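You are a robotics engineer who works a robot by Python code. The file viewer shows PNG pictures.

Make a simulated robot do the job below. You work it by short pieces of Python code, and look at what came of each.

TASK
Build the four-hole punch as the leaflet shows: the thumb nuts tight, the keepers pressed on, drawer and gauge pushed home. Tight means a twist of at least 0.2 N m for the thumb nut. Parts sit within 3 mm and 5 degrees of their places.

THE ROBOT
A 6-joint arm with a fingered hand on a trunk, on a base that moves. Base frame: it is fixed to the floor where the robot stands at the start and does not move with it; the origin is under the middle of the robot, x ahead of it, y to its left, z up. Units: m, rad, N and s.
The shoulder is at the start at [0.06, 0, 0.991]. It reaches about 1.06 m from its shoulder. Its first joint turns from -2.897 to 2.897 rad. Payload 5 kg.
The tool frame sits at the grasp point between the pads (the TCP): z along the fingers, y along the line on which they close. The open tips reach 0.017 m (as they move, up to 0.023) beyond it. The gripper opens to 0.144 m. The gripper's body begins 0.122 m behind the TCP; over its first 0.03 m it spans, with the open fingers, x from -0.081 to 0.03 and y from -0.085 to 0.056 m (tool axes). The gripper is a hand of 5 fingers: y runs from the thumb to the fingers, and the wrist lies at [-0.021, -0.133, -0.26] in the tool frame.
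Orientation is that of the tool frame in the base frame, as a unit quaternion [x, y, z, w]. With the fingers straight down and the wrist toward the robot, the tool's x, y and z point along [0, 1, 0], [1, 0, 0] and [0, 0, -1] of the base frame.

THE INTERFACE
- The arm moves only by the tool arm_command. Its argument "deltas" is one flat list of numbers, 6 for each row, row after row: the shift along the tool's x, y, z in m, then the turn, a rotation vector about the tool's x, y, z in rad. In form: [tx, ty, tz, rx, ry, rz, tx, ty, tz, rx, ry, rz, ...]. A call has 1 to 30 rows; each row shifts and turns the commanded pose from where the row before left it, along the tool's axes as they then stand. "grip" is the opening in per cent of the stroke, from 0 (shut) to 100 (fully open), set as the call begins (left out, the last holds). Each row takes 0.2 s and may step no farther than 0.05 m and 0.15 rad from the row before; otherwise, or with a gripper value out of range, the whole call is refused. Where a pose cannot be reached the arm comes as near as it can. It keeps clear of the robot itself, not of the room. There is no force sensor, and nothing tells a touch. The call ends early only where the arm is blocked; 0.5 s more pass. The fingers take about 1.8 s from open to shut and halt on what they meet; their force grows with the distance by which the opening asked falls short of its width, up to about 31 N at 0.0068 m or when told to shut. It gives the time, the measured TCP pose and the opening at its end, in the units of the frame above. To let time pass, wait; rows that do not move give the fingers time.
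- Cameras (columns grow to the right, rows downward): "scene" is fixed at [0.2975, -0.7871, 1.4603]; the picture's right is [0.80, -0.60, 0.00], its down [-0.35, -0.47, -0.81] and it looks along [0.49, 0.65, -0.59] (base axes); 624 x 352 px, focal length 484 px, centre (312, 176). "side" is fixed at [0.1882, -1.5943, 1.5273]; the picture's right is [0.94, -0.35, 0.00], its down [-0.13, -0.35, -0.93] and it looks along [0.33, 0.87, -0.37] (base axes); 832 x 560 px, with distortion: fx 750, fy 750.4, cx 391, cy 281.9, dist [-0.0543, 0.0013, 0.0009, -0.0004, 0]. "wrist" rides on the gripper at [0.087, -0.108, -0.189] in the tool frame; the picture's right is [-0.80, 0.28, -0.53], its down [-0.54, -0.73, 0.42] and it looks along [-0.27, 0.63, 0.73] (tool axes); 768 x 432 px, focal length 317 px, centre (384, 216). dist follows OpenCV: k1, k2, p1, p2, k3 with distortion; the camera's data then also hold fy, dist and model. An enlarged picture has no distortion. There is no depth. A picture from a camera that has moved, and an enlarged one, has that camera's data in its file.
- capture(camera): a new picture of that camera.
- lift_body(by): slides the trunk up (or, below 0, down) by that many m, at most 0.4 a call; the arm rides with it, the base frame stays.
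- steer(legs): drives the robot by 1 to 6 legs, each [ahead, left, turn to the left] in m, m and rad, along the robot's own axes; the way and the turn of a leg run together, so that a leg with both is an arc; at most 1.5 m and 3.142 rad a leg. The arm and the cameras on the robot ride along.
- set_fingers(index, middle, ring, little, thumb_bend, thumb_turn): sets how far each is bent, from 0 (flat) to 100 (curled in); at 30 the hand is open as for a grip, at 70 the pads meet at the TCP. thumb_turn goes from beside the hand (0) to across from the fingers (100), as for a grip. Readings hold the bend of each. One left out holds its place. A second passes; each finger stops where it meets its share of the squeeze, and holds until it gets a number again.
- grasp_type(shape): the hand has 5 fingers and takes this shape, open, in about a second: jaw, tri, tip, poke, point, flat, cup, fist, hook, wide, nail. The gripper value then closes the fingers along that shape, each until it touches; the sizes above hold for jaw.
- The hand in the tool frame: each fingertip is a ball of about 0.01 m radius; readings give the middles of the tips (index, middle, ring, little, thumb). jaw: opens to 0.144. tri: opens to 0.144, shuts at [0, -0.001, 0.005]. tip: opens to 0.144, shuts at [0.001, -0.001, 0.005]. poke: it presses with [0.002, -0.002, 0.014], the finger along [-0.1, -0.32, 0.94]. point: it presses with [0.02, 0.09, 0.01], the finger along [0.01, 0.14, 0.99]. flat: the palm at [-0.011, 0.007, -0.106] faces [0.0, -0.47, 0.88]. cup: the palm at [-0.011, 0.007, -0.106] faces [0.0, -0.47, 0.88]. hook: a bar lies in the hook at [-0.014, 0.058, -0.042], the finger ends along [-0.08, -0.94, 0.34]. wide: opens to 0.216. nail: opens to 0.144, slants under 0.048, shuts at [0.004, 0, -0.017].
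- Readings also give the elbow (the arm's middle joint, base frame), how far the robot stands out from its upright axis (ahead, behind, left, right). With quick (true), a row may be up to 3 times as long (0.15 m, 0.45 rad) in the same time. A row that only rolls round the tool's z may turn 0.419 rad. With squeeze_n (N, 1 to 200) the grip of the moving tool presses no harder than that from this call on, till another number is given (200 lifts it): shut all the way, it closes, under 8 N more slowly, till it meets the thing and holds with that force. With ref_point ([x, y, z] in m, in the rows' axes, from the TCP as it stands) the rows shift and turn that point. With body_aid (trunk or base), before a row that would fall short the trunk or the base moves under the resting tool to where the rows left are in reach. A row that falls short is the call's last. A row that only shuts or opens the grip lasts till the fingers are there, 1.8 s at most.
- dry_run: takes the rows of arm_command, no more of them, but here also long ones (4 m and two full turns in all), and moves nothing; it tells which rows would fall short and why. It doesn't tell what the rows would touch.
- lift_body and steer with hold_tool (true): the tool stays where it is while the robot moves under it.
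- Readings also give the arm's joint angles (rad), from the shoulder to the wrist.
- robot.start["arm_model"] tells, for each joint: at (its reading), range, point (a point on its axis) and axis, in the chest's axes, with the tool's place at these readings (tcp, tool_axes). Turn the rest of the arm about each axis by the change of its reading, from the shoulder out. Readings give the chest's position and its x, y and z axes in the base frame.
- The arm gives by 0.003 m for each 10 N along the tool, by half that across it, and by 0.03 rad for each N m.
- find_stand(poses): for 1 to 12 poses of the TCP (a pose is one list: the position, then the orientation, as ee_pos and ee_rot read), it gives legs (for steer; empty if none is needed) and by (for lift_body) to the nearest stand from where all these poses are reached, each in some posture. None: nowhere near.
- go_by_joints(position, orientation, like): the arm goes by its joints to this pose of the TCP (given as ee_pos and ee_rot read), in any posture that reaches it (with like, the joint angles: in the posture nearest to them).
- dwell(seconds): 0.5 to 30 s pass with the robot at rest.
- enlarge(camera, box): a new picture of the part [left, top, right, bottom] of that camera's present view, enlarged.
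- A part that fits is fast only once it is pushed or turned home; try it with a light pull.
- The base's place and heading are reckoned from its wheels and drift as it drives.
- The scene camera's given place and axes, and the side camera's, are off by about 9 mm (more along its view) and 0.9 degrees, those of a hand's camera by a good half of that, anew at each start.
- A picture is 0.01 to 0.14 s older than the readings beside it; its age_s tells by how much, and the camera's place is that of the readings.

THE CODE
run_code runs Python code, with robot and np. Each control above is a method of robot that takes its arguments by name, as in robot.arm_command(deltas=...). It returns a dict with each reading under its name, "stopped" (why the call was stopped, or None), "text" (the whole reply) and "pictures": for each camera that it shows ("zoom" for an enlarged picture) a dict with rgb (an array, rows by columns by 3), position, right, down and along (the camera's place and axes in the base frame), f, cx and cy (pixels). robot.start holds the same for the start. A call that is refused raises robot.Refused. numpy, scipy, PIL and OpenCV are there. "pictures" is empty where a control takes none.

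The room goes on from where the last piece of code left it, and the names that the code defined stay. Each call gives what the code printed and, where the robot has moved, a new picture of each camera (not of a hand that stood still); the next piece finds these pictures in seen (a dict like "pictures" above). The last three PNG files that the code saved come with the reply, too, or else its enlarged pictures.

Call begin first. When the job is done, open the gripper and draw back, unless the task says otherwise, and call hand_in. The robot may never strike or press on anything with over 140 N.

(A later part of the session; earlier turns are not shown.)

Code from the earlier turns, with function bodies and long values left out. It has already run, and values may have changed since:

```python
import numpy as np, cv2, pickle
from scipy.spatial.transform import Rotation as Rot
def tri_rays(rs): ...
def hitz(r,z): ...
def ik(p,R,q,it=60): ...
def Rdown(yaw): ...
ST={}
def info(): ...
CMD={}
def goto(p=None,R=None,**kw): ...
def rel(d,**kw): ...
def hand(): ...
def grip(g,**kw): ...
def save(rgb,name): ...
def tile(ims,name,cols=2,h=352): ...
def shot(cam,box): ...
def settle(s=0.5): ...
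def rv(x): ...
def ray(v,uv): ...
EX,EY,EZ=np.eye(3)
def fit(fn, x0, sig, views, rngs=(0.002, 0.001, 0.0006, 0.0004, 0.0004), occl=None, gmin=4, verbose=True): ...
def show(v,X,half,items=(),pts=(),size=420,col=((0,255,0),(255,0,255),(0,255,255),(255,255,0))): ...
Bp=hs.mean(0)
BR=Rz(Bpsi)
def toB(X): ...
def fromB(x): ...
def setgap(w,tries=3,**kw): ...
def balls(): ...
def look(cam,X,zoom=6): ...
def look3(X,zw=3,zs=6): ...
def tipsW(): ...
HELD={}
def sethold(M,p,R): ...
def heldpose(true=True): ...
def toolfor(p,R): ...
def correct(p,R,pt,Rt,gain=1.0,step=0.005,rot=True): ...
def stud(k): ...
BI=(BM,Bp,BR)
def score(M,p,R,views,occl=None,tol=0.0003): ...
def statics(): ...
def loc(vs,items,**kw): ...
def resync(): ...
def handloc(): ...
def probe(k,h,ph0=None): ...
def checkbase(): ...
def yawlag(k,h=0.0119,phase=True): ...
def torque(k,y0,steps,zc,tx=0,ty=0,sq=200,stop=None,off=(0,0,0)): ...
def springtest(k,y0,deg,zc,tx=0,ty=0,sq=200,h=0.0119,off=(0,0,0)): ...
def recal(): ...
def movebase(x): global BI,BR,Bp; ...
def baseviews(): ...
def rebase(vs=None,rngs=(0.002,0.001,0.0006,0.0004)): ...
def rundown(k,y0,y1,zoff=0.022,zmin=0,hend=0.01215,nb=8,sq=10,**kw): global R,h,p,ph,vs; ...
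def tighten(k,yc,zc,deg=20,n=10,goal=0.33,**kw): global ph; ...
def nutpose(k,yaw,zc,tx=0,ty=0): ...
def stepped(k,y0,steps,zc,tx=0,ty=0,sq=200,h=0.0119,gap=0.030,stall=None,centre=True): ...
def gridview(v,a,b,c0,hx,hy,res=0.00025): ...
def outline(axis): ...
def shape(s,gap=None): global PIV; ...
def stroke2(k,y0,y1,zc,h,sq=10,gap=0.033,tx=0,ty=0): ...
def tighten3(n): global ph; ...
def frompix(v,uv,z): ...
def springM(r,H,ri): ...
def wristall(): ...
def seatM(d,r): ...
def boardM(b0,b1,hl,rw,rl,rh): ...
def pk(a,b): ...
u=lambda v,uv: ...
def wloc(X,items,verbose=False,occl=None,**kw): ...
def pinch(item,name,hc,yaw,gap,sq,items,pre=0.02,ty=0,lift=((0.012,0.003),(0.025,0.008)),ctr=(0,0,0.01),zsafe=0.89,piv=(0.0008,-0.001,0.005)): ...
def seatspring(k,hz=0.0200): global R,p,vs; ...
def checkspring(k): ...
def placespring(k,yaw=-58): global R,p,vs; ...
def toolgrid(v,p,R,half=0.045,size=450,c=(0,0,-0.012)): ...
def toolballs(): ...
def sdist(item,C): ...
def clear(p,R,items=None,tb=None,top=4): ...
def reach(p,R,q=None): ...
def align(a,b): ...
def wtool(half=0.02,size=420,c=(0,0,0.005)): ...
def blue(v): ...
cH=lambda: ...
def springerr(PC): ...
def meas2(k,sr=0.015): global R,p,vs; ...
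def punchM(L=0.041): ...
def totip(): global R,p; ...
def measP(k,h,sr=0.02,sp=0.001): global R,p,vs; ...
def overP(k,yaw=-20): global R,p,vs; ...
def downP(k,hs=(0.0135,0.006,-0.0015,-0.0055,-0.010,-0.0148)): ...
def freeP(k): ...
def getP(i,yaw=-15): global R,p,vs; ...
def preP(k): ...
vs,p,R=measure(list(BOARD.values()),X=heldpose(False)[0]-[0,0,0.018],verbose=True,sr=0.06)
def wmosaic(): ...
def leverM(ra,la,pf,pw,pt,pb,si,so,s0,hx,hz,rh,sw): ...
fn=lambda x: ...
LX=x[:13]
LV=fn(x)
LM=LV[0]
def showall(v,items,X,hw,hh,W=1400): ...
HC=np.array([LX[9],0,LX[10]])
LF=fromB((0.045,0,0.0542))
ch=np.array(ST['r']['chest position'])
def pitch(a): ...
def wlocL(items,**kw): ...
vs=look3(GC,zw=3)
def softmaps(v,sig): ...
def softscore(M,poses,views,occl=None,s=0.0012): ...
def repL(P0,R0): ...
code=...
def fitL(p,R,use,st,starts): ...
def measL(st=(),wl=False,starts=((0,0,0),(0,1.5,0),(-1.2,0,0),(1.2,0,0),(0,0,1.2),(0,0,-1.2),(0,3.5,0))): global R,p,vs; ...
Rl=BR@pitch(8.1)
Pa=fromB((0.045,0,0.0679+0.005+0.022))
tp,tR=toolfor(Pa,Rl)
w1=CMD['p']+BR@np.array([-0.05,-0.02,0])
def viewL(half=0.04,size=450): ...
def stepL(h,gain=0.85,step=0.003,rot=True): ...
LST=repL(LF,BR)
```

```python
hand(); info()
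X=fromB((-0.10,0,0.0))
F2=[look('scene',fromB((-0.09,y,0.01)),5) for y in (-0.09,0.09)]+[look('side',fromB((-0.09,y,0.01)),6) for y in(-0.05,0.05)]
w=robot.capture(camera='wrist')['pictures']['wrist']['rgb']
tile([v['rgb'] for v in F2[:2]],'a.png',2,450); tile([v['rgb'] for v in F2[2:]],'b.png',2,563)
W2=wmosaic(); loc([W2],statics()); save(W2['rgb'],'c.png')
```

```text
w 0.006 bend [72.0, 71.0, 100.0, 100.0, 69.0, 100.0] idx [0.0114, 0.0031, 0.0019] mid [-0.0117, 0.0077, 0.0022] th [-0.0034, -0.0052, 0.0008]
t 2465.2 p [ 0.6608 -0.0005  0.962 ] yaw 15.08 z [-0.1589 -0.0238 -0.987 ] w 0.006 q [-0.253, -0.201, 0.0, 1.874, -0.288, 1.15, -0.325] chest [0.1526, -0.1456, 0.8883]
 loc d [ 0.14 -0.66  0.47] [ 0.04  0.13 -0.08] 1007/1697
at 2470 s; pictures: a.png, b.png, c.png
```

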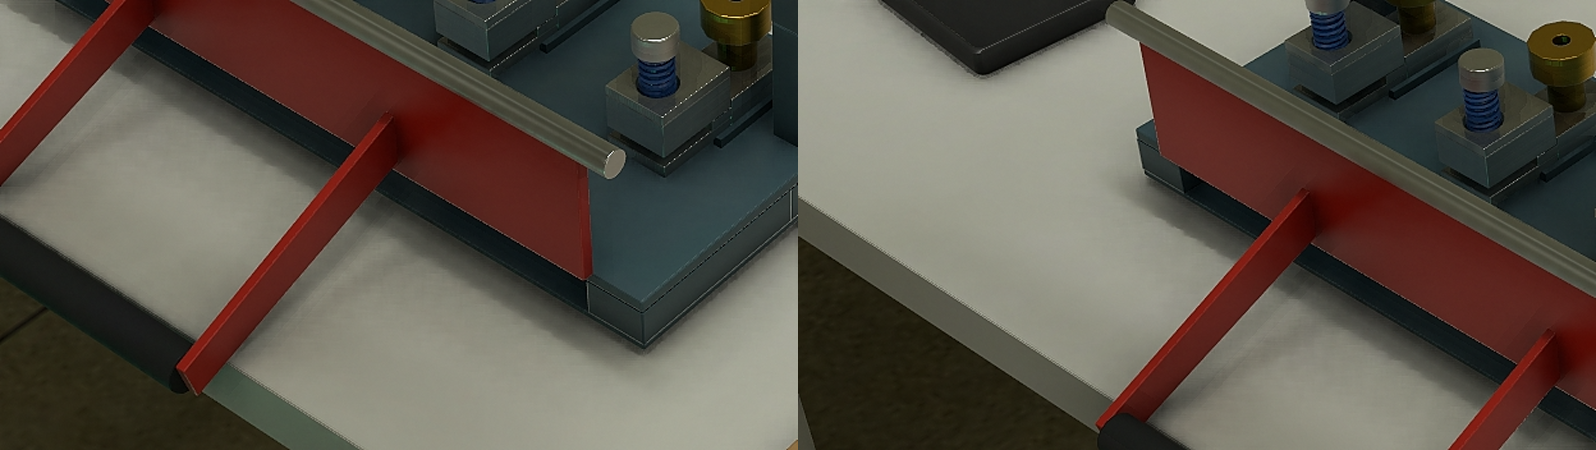

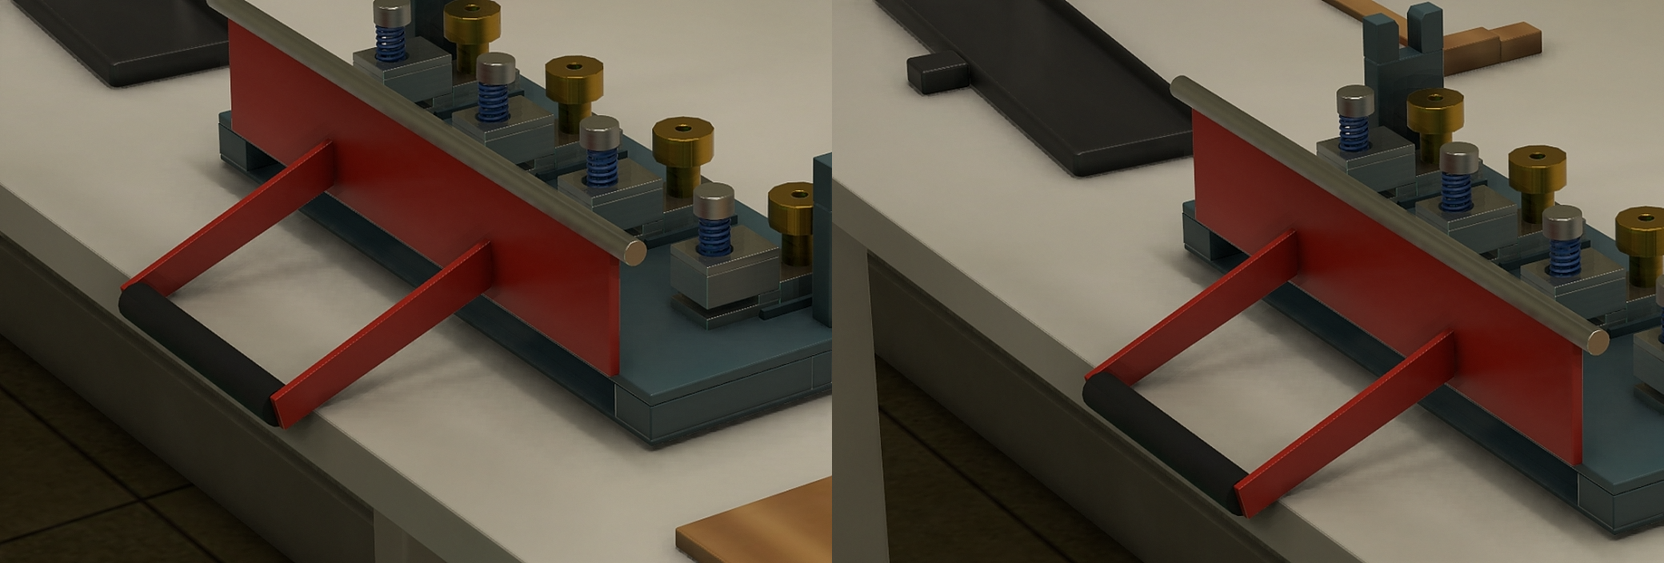

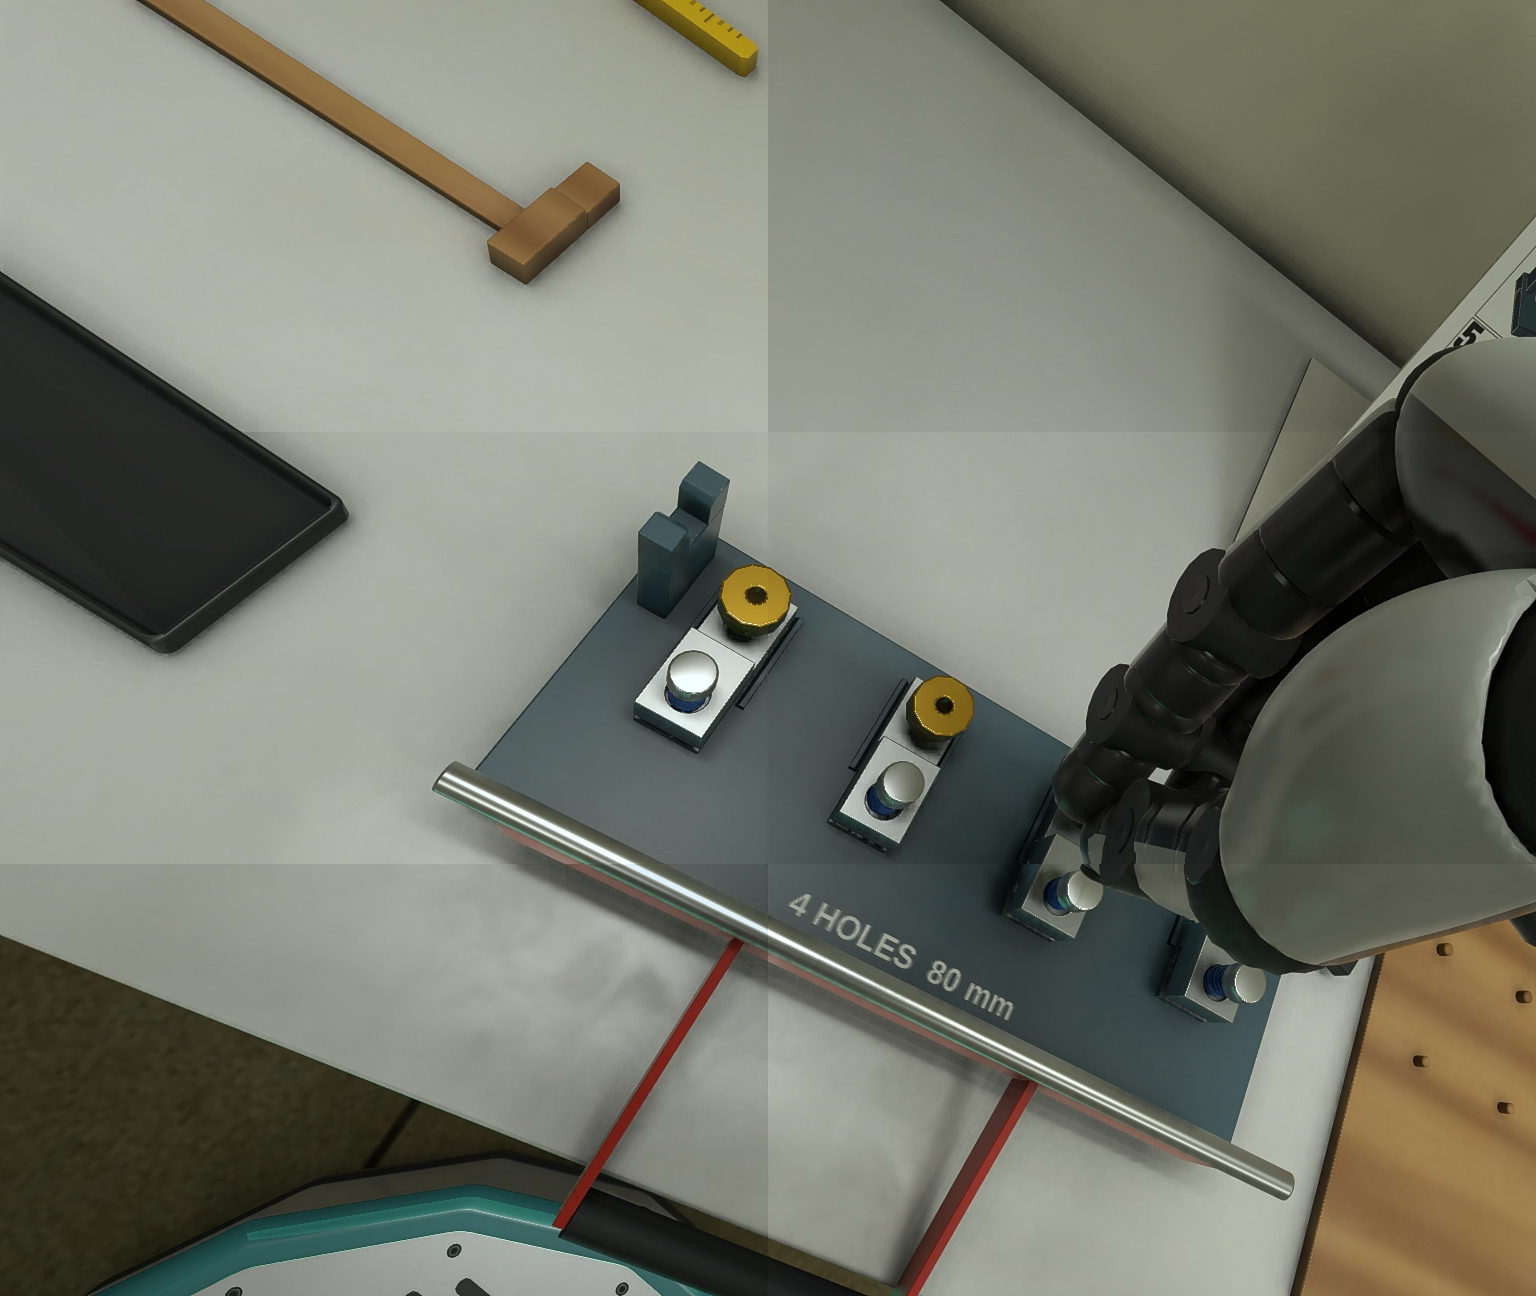

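```python
Xa,e=tri_rays([ray(F2[0],((615)*624/798,163*352/450)),ray(F2[2],(635,252)),ray(W2,(1288,1187))]); print(toB(Xa)*1000,e)
best=None
for a in (-88,-91,-94):
    R1=BR@pitch(a); p1=Xa+BR[:,1]*LX[1]
    fn=lambda x:(LM,p1+x[:3],rv(x[3:])@R1)
    x=fit(fn,np.zeros(6),np.r_[[0.002]*3,[0.03]*3],F2+[W2],rngs=(0.003,0.002,0.0015,0.001,0.0007,0.0005),occl=statics(),verbose=False); s=score(*fn(x),F2+[W2],statics())
    if best is None or s[0]>best[0][0]: best=(s,fn(x))
ST['score'],LV2=best; p,R=LV2[1:]; repL(Bp,BR)
for n,q in dict(edgeL=(-0.0558,0.1446,0),edgeR=(-0.0558,-0.1446,0),handle=HC).items(): print(n,(toB(p+R@np.array(q))*1000).round(1))
for u in ((20,940),(400,1095),(800,1248)): print('table edge',(toB(hitz(ray(W2,u),0.75))*1000).round(1))
for u in ((488,243),(523,265),(620,180),(587,163),(586,203)): print('stand',(toB(hitz(ray(W2,u),0.763))*1000).round(1))
GA=p+R@np.array([-0.017,0,0])
for dz in (0,0.1):
  for h,ln in ((0,0),(0.015,0),(0.015,10),(0.12,10),(0.12,15)):
    q,e,s=ik(GA+[0,0,h+0.005-dz]-ch,BR@pitch(ln)@Rdown(0),[-0.3,-0.2,0,2,-0.3,1.0,0],it=200); print(dz,h,ln,q.round(2),round(e,4))
tile([show(v,p+R@np.array([-0.04,0,0.03]),0.17,[LV2],size=700) for v in (F2[2],W2)],'a.png',2,700)
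```

```text
[ -62.0555 -158.4496   56.9353] [0.00013748781946002766, 0.00010010710582557532, 0.0001479781626597843]
axle [-62.     0.01  56.08] pitch -90.0 roll -0.10 yaw 0.00 1538/2302 handle in tool [-2.  -2.2  1.6] w 0.006
edgeL [-62.  144.5   0. ]
edgeR [ -62.  -144.7    0.5]
handle [-157.4   -0.1  -21.5]
table edge [-145.5  237.   -24. ]
table edge [-146.4  124.8  -24. ]
table edge [-144.7  -18.6  -24. ]
stand [134.7 292.7 -11. ]
stand [134.8 277.9 -11. ]
stand [199.4 278.  -11. ]
stand [197.  291.8 -11. ]
stand [178.7 280.  -11. ]
0 0 0 [-0.26 -0.37  0.    2.42 -0.11  0.52 -0.16] 0.0
0 0.015 0 [-0.26 -0.39  0.    2.4  -0.13  0.57 -0.17] 0.0
0 0.015 10 [-0.26 -0.26  0.    2.25 -0.2   0.8  -0.22] 0.0
0 0.12 10 [-0.26 -0.32  0.    2.03 -0.3   1.12 -0.32] 0.0
0 0.12 15 [-0.26 -0.25  0.    1.96 -0.34  1.23 -0.35] 0.0
0.1 0 0 [-0.26 -0.18  0.    2.55  0.02  0.15 -0.11] 0.0
0.1 0.015 0 [-0.26 -0.22  0.    2.53 -0.01  0.21 -0.11] 0.0
0.1 0.015 10 [-0.26 -0.12  0.    2.38 -0.11  0.47 -0.14] 0.0
0.1 0.12 10 [-0.26 -0.27  0.    2.24 -0.2   0.82 -0.23] 0.0
0.1 0.12 15 [-0.26 -0.2   0.    2.16 -0.24  0.93 -0.26] 0.0
at 2470 s; pictures: a.png
```

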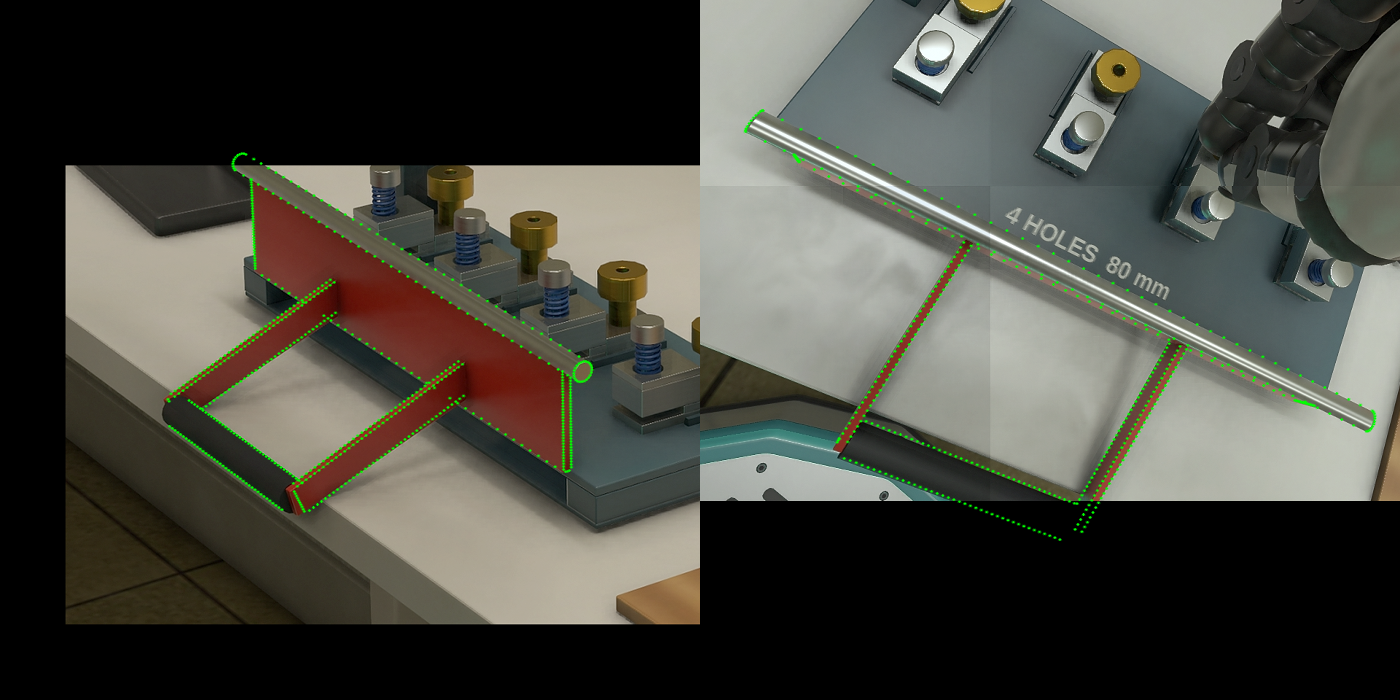

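```python
for u in ((1312,358),(1237,540)): print('leaflet foot',(toB(hitz(ray(W2,u),0.75))*1000).round(1))
resync(); setgap(0.030,squeeze_n=200); hand()
p,R=LV2[1:]; Rt=BR@pitch(5)@Rdown(0); piv=np.array([0.0,-0.0005,0.0046])
GC=p+R@np.array([-0.0175,0,0])+BR[:,0]*0.0008; G=GC-Rt@piv
print(reach(G,Rt),clear(G,Rt))
goto(G+[0,0,0.075],Rt,step=0.02); goto(G+[0,0,0.045],step=0.01)
def wlocB(items=None,**kw):
    settle(); vs=[shot('wrist',[200,100,456,244]),shot('wrist',[0,144,256,288]),shot('wrist',[150,244,406,388])]
    for v in vs: v['balls']=balls()
    loc(vs,statics() if items is None else items,**kw); return vs
ex=wlocB(statics()+[LV2]); d=G-ST['tp']; print(d@BR*1000)
d[:2]*=0.8; rel(d*[1,1,0.5],step=0.006)
ex=wlocB(statics()+[LV2]); d=G-ST['tp']; print(d@BR*1000); assert np.linalg.norm(d[:2])<0.003
d[:2]*=0.8; rel(d+[0,0,0.001],step=0.005)
for k in range(3):
    ex=wlocB(statics()+[LV2]); d=G-ST['tp']; print('at',(-d@BR*1000).round(2),np.degrees(Rot.from_matrix(ST['tR']@Rt.T).as_rotvec())@BR)
    if np.abs(d).max()<0.0008 or k==2: break
    rel(d*0.8,step=0.002)
hand(); print((tipsW()[[0,1,4]]+ST['tp']-ST['p']-p)@BR*1000)
vs=look3(GC,zw=3); vs[2]['d']=ex[0]['d']
tile([show(v,GC,0.07,[LV2],size=500) for v in vs],'a.png',3,500)
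```

```text
leaflet foot [406.5 -66.2 -24. ]
leaflet foot [243.7 -67.6 -24. ]
regap 0.0272 0.030500000000000003
w 0.0286 bend [61.0, 62.0, 95.0, 96.0, 62.0, 100.0] idx [0.012, 0.0251, 0.0058] mid [-0.0114, 0.025, 0.0056] th [-0.0005, -0.0256, 0.0044]
(array([-0.2604, -0.3056,  0.    ,  2.3432, -0.1527,  0.6329, -0.1783]), np.float64(3.993843228800531e-07), np.float64(0.061568514760182304)) [(13.9, 'punch1', (12, 42, -17)), (14.2, 'punch2', (-10, 42, -18)), (15.8, 'head2', (-11, 36, -6)), (16.0, 'head1', (12, 36, -5))]
 loc d [ 0.27 -0.19 -0.26] [ 0.07  0.   -0.01] 1167/1536
[  0.3462   0.1403 -45.6766]
 loc d [-0.49 -0.73  0.29] [0.04 0.08 0.  ] 1038/1372
[ -0.2309   0.1141 -23.0227]
 loc d [ 0.77  0.56 -0.18] [ 0.11  0.01 -0.04] 895/1154
at [ 0.17 -0.52  0.24] [-0.2132 -0.0547 -0.3858]
w 0.0285 bend [61.0, 62.0, 95.0, 96.0, 62.0, 100.0] idx [0.012, 0.0251, 0.0058] mid [-0.0114, 0.025, 0.0056] th [-0.0005, -0.0256, 0.0044]
[[ 26.427   11.3163 -20.7408]
 [ 26.2508 -12.0822 -20.4392]
 [-24.0061  -0.9576 -14.8626]]
at 2482 s; pictures: scene, wrist, side, a.png
```

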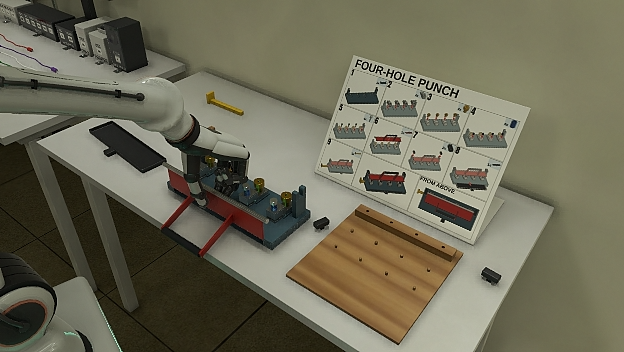

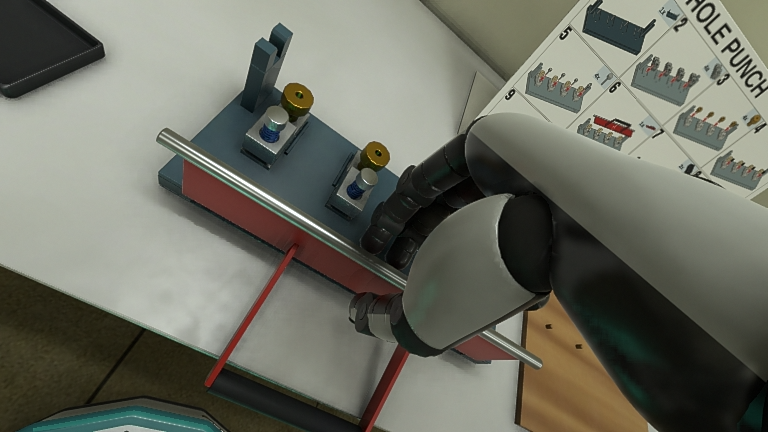

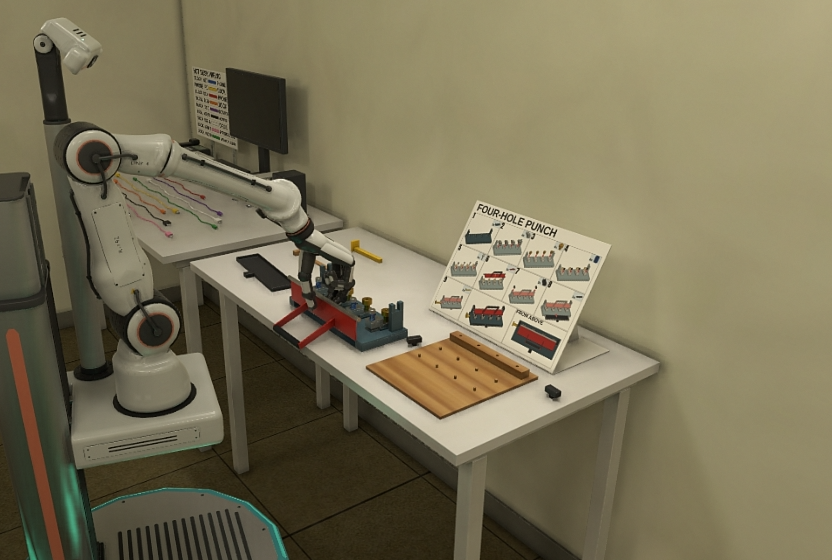

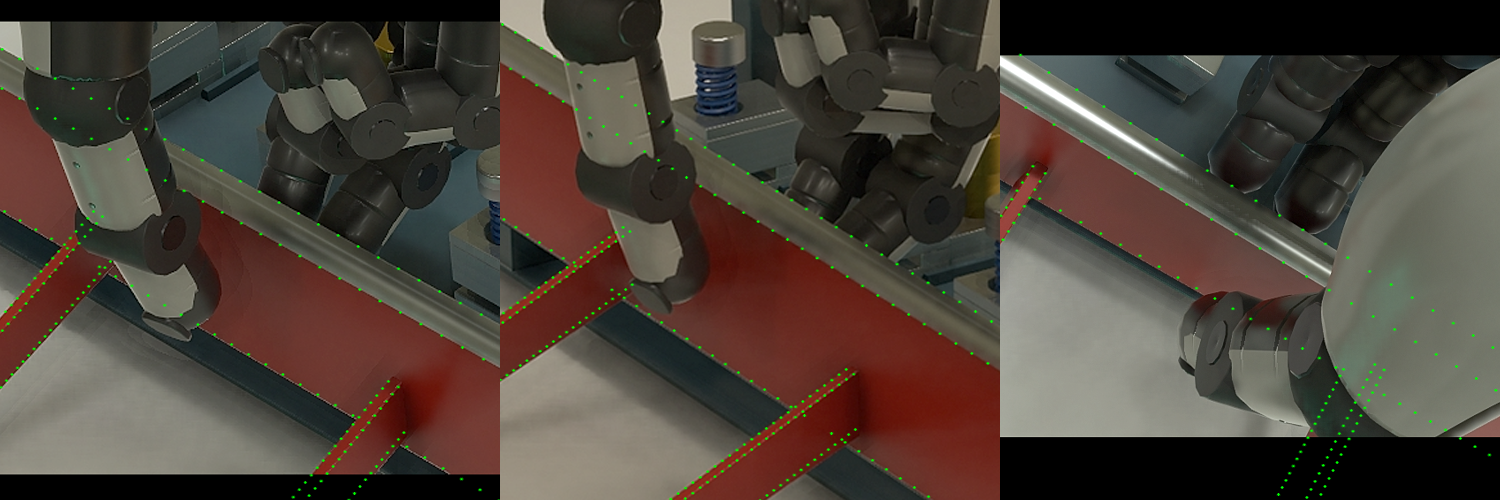

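```python
grip(0,squeeze_n=22); settle(); hand()
ex=wlocB(statics()); sethold(*LV2)
def measA(st,starts=((0,0,0),(0,3,0),(0,-3,0),(0,6,0),(0,-6,0),(1,0,0),(-1,0,0)),wl=True,PV=np.array([-0.0175,0,0])):
    global vs,p,R
    settle(); p,R=heldpose(False); st=list(st)
    vs=[look('scene',p+R@np.array([-0.03,y,0.02]),6) for y in (-0.11,0.09)]+[look('side',p+R@np.array([-0.03,0,0.02]),6)]
    w=[shot('wrist',[130,90,386,234]),shot('wrist',[130,234,386,378])]
    for v in w: v['balls']=balls()
    if wl: loc(w,st,occl=[(LM,p,R)],verbose=False); p,R=heldpose()
    else: ST.update(tp=ST['p'].copy(),tR=ST['R'].copy())
    best=None; c=p+R@PV; use=vs+w
    for r,a,y in starts:
        R1=rv(BR@np.radians([r,a,y]))@R
        fn=lambda x:(LM,c+x[:3]-R1@rv(x[3:])@PV,R1@rv(x[3:]))
        x=fit(fn,np.zeros(6),np.r_[[0.002]*3,[0.03]*3],use,rngs=(0.003,0.002,0.0015,0.001,0.0007,0.0005),occl=st,verbose=False); s=score(*fn(x),use,st)
        if best is None or s[0]>best[0][0]: best=(s,fn(x)[1:])
        if s[0]>0.58*s[1]: break
    ST['score']=best[0]; p,R=best[1]; sethold(LM,p,R); vs=use; repL(Bp,BR); print('   axle in tool',(HELD['p']*1000).round(1))
rel(BR@np.array([0.002,0,0.012]),step=0.002); measA(statics()); hand()
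tile([show(v,p+R@np.array([-0.04,0,0.03]),0.15,[(LM,p,R)],size=650) for v in (vs[0],vs[2])],'a.png',2,650)
```

```text
w 0.0 bend [70.0, 70.0, 100.0, 100.0, 70.0, 100.0] idx [0.0122, 0.008, 0.005] mid [-0.0117, 0.0091, 0.0044] th [0.0002, -0.009, 0.0031]
 loc d [-0.25  0.88  0.04] [ 0.05  0.04 -0.04] 761/1007
axle [-62.04  -1.42  68.04] pitch -93.9 roll -0.52 yaw 0.86 381/1226 handle in tool [ -3.8 -87.7  78.5] w 0.0
   axle in tool [ -1.3  -5.1 -12.6]
w 0.0 bend [70.0, 70.0, 100.0, 100.0, 70.0, 100.0] idx [0.0122, 0.008, 0.005] mid [-0.0117, 0.0091, 0.0044] th [0.0002, -0.009, 0.0031]
at 2488 s; pictures: scene, wrist, side, a.png
```

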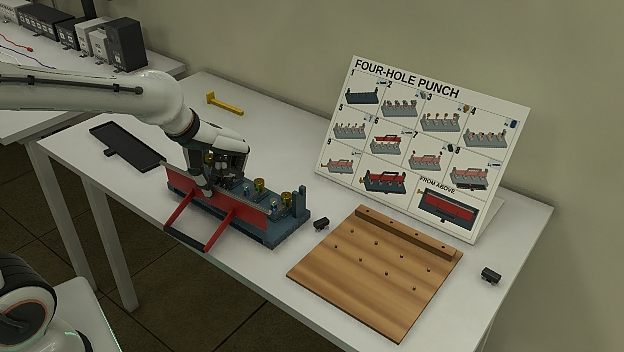

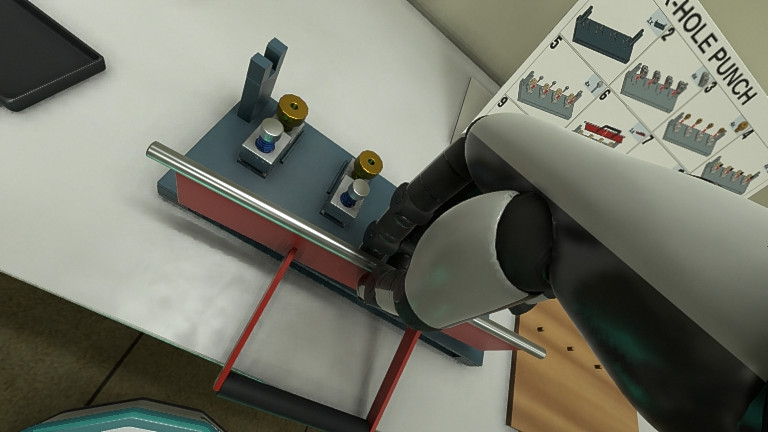

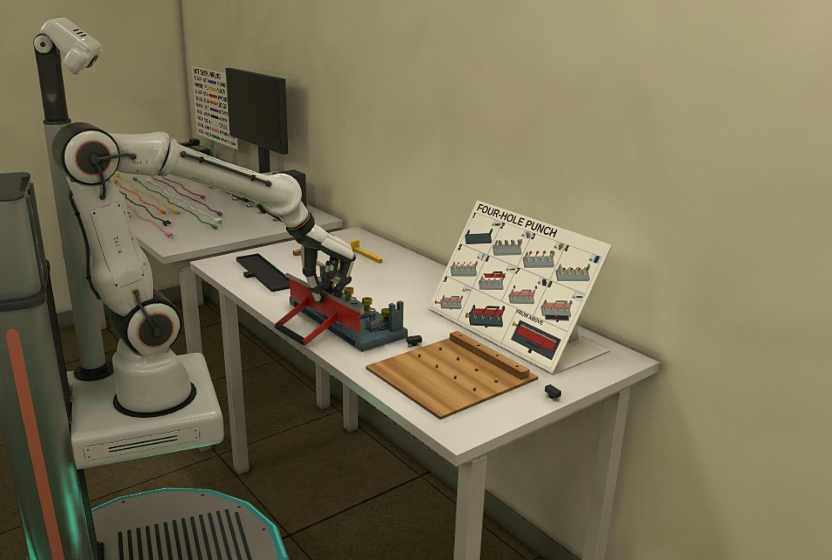

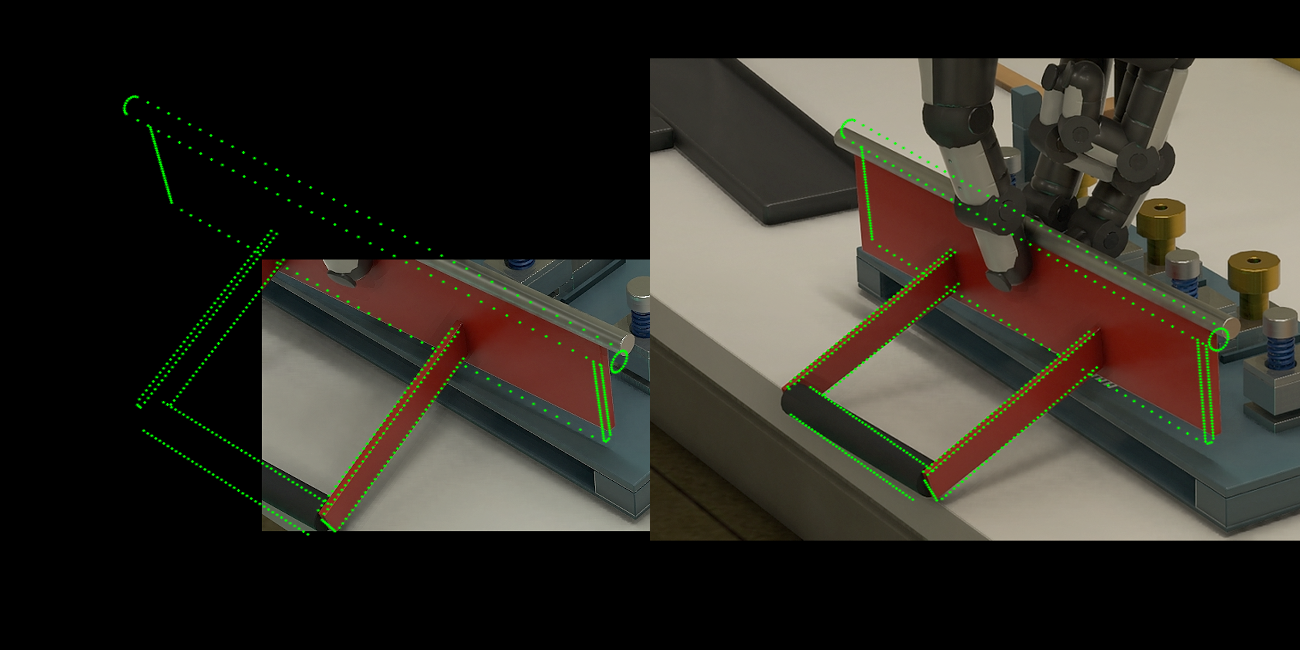

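```python
def measA(st,wl=True,PV=np.array([-0.0175,0,0]),rr=4,pr=(-8,8)):
    global vs,p,R
    settle(); p,R=heldpose(False); st=list(st)
    vs=[look('scene',p+R@np.array([-0.03,y,0.02]),5) for y in (-0.09,0.09)]+[look('side',p+R@np.array([-0.03,0,0.02]),5)]
    w=[shot('wrist',[130,90,386,234]),shot('wrist',[130,234,386,378])]
    for v in w: v['balls']=balls()
    if wl: loc(w,st,occl=[(LM,p,R)],verbose=False); p,R=heldpose()
    else: ST.update(tp=ST['p'].copy(),tR=ST['R'].copy())
    use=vs+w; c=p+R@PV
    for s,stp,r_,p_ in ((0.003,1.0,rr,pr),(0.0015,0.4,1.2,(-1.6,1.6))):
        ps_=[]
        for a in np.arange(p_[0],p_[1]+.01,stp*2):
            for y in np.arange(-r_,r_+.01,stp):
                for r in np.arange(-r_,r_+.01,stp):
                    R1=rv(BR@np.radians([r,a,y]))@R; ps_.append((c-R1@PV,R1))
        p,R=ps_[softscore(LM,ps_,use,st,s=s).argmax()]
    best=None
    for t in (np.zeros(3),BR[:,0]*0.003,-BR[:,0]*0.003,EZ*0.003,-EZ*0.003):
        R1=R
        fn=lambda x:(LM,c+t+x[:3]-R1@rv(x[3:])@PV,R1@rv(x[3:]))
        x=fit(fn,np.zeros(6),np.r_[[0.003]*3,[0.04]*3],use,rngs=(0.004,0.003,0.002,0.0015,0.001,0.0007,0.0005),occl=st,verbose=False); s=score(*fn(x),use,st)
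        if best is None or s[0]>best[0][0]: best=(s,fn(x)[1:])
        if s[0]>0.55*s[1]: break
    ST['score']=best[0]; p,R=best[1]; sethold(LM,p,R); vs=use; repL(Bp,BR); print('   axle in tool',(HELD['p']*1000).round(1))
goto(CMD['p']+[0,0,0.025],BR@pitch(13)@Rdown(0),step=0.004,rstep=0.03); measA(statics()); hand()
tile([show(v,p+R@np.array([-0.04,0,0.03]),0.15,[(LM,p,R)],size=650) for v in (vs[0],vs[2])],'a.png',2,650)
```

```text
axle [-58.54   0.53  91.54] pitch -84.0 roll -1.05 yaw 2.74 1014/1414 handle in tool [ -5.7 -88.1  76.9] w 0.0
   axle in tool [  0.6  -2.9 -11.5]
w 0.0 bend [70.0, 70.0, 100.0, 100.0, 70.0, 100.0] idx [0.0122, 0.008, 0.005] mid [-0.0124, 0.0092, 0.0047] th [0.0004, -0.01, 0.0041]
at 2491 s; pictures: scene, wrist, side, a.png
```

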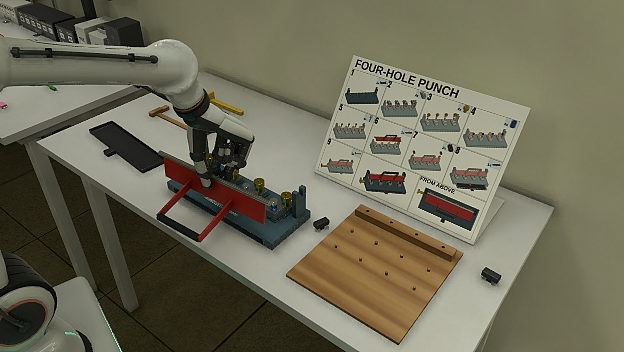

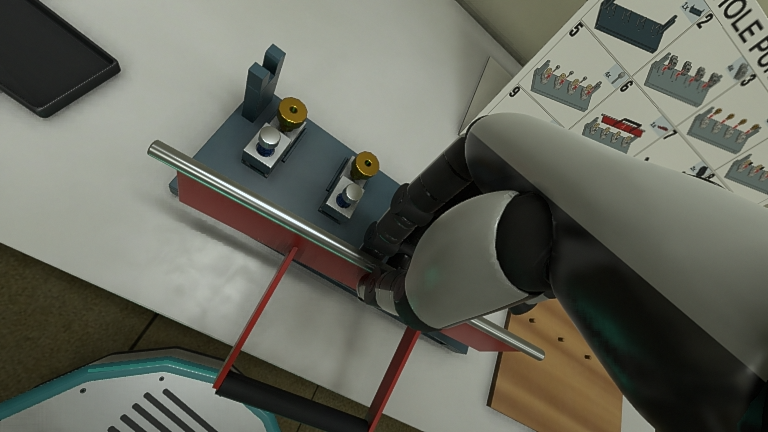

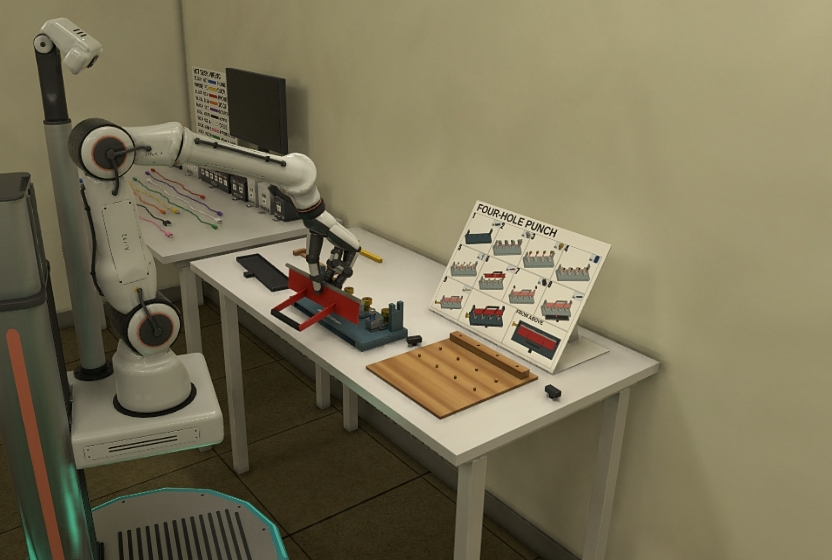

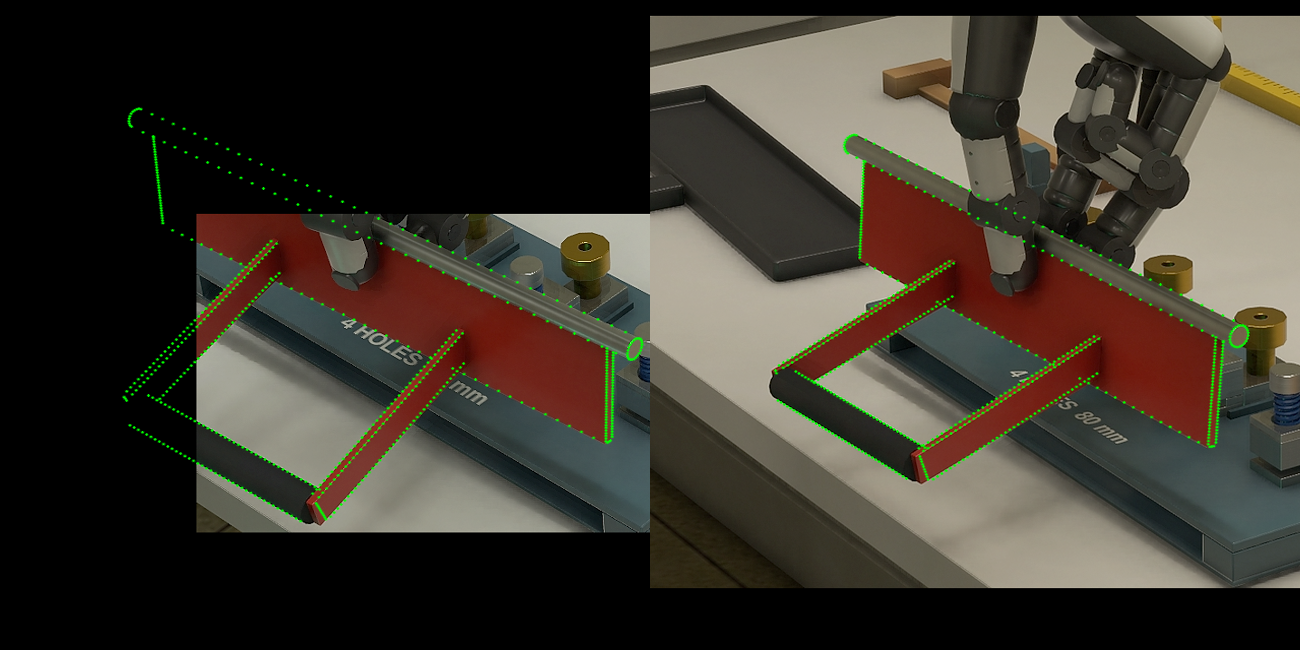

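```python
resync(); rel([0,0,0.07],step=0.01)
EDG=np.array([LX[2],0,LX[5]])   # plate's front edge, underside corner
Rl=BR@pitch(-72); PE=fromB((0.190,0.115,0)); PE[2]=0.750
tp,tR=toolfor(PE-Rl@EDG,Rl); print(tp,reach(tp,tR),reach(np.r_[tp[:2],CMD['p'][2]],tR))
a=CMD['p'].copy(); b=np.r_[tp[:2],a[2]]
goto(a+(b-a)*0.06,step=0.008); goto(a+(b-a)*0.94,tR,step=0.016); goto(b,step=0.008)
goto(tp+[0,0,0.025],step=0.012); measA(statics(),wl=False,rr=3,pr=(-6,6)); hand()
print('edge',(p+R@EDG-PE)@BR*1000)
tile([show(v,p+R@np.array([-0.04,0,0.03]),0.17,[(LM,p,R)],size=650) for v in (vs[0],vs[2])],'a.png',2,650)
```

```text
[0.8404 0.1659 0.7921] (array([-0.4345,  0.7685,  0.    ,  0.9735, -0.4533,  1.4136, -0.1697]), np.float64(4.003818050931878e-06), np.float64(0.06834886821532316)) (array([-0.4345,  0.851 ,  0.    ,  0.5103, -0.6647,  1.9164, -0.403 ]), np.float64(8.740858917564727e-06), np.float64(0.028939260107399205))
axle [205.73 115.31  54.44] pitch -72.3 roll 0.54 yaw 0.74 1057/1591 handle in tool [ -7.5 -86.9  78.2] w 0.0
   axle in tool [ -0.8  -2.2 -10.7]
w 0.0 bend [70.0, 70.0, 100.0, 100.0, 70.0, 100.0] idx [0.0122, 0.008, 0.005] mid [-0.0124, 0.0092, 0.0047] th [0.0004, -0.01, 0.0041]
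edge [ 0.9148  0.6259 24.6151]
at 2502 s; pictures: scene, wrist, side, a.png
```

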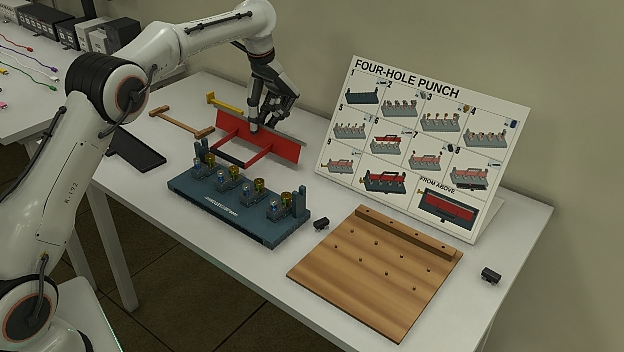

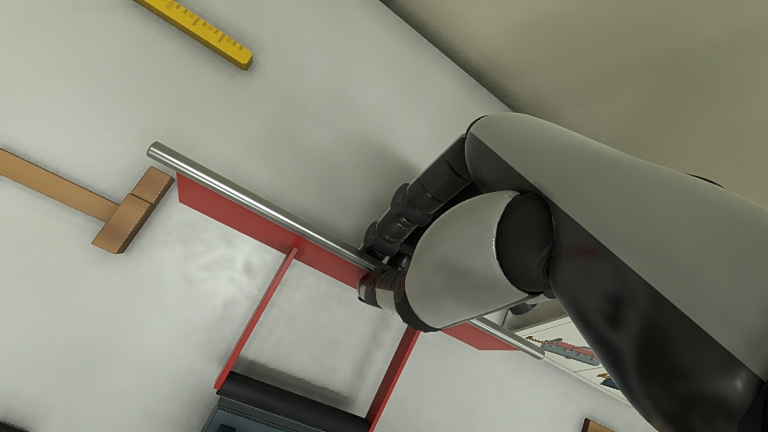

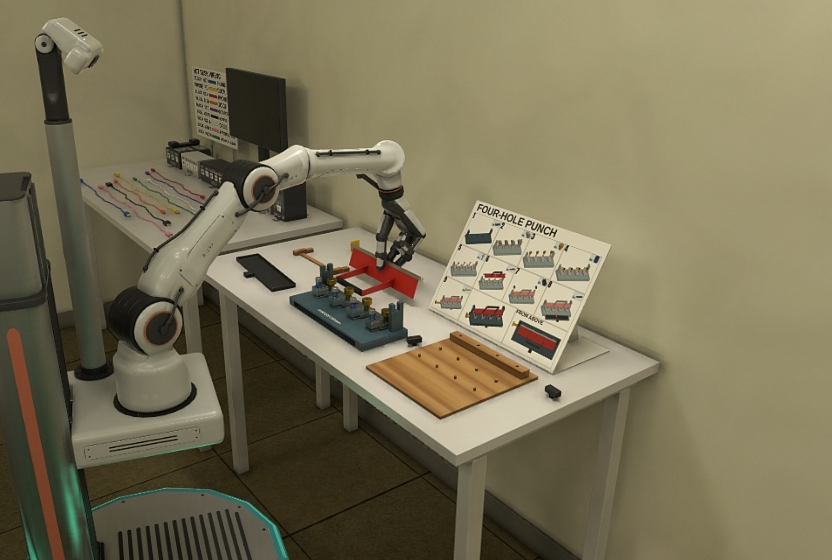

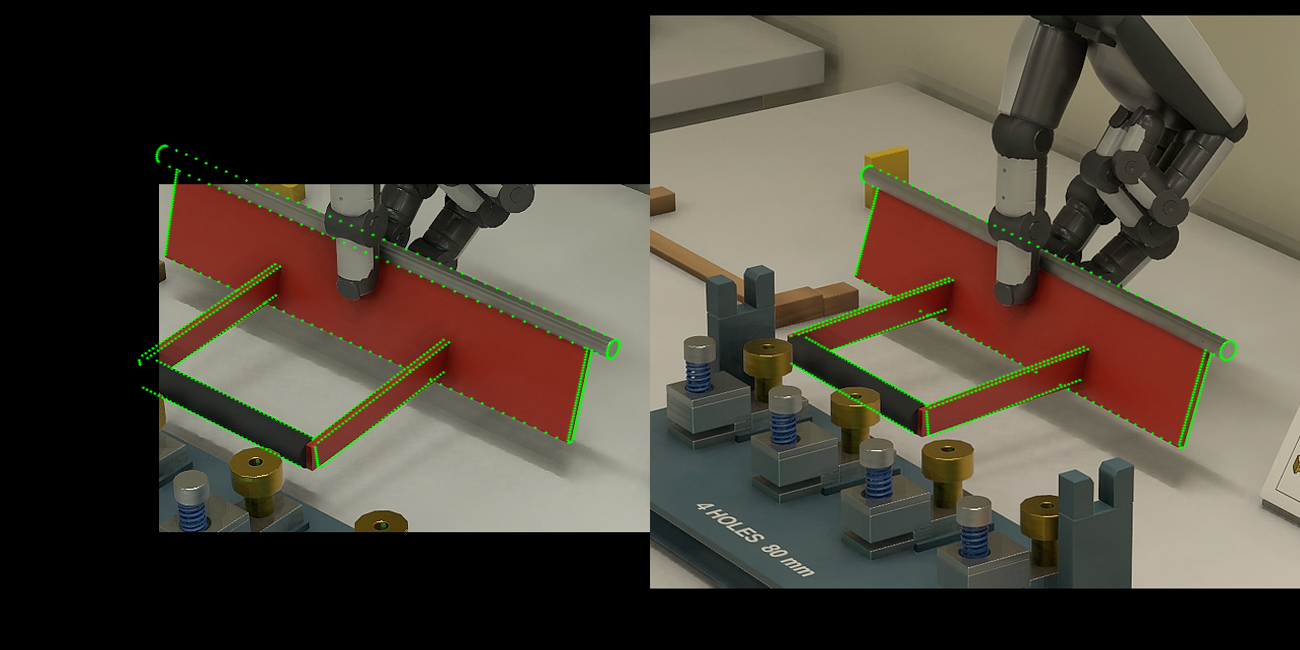

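```python
PE=fromB((0.181,0.115,0)); PE[2]=0.750
Rl=BR@pitch(-70.5); tp,tR=toolfor(PE-Rl@EDG,Rl)
pc=np.array([0,-0.0005,0.0046]); c0=tp+tR@pc; rad=np.linalg.norm((c0-PE)@BR*[1,0,1]); a0=np.degrees(np.arctan2(*((c0-PE)@BR)[[2,0]])); print(rad,a0,np.degrees(np.arccos(-tR[2,2])))
def arcp(a,db=0): return PE+BR@np.array([rad*np.cos(np.radians(a))+db,((c0-PE)@BR)[1],rad*np.sin(np.radians(a))])-tR@pc
for P in (tp,arcp(45),arcp(33),arcp(33,0.025)): print(toB(P).round(3),reach(P,tR)[0].round(2),round(reach(P,tR)[1],4),clear(P,tR,top=2))
goto(tp+[0,0,0.004],tR,step=0.005); measA(statics(),wl=False,rr=2,pr=(-4,4)); e=(p+R@EDG-PE)@BR; print('edge',e*1000)
rel([0,0,-e[2]],step=0.002); settle()
tile([show(v,p+R@np.array([-0.04,0,0.03]),0.17,[(LM,p,R)],size=650) for v in (vs[0],vs[2])],'a.png',2,650)
```

```text
0.04047628946559323 73.81571828275398 26.71687559598179
[0.195 0.116 0.019] [-0.44  0.77  0.    0.97 -0.47  1.46 -0.18] 0.0 [(23.1, 'table', (-12, 9, 5)), (99.9, 'base', (0, -55, -58))]
[0.212 0.116 0.009] [-0.43  0.84  0.    0.87 -0.48  1.49 -0.19] 0.0 [(12.8, 'table', (-12, 9, 5)), (114.7, 'base', (0, -55, -58))]
[0.217 0.116 0.002] [-0.43  0.87  0.    0.84 -0.49  1.49 -0.2 ] 0.0 [(6.2, 'table', (-12, 9, 5)), (119.1, 'base', (0, -55, -58))]
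[0.242 0.116 0.002] [-0.43  1.01  0.    0.6  -0.54  1.63 -0.26] 0.0 [(6.2, 'table', (-12, 9, 5)), (143.6, 'base', (0, -55, -58))]
axle [197.14 116.43  34.38] pitch -70.8 roll 0.44 yaw 0.50 941/1441 handle in tool [ -7.2 -87.   78.4] w 0.0
   axle in tool [ -0.3  -2.6 -10.7]
edge [-0.1591  1.7062  4.9855]
at 2505 s; pictures: scene, wrist, side, a.png
```

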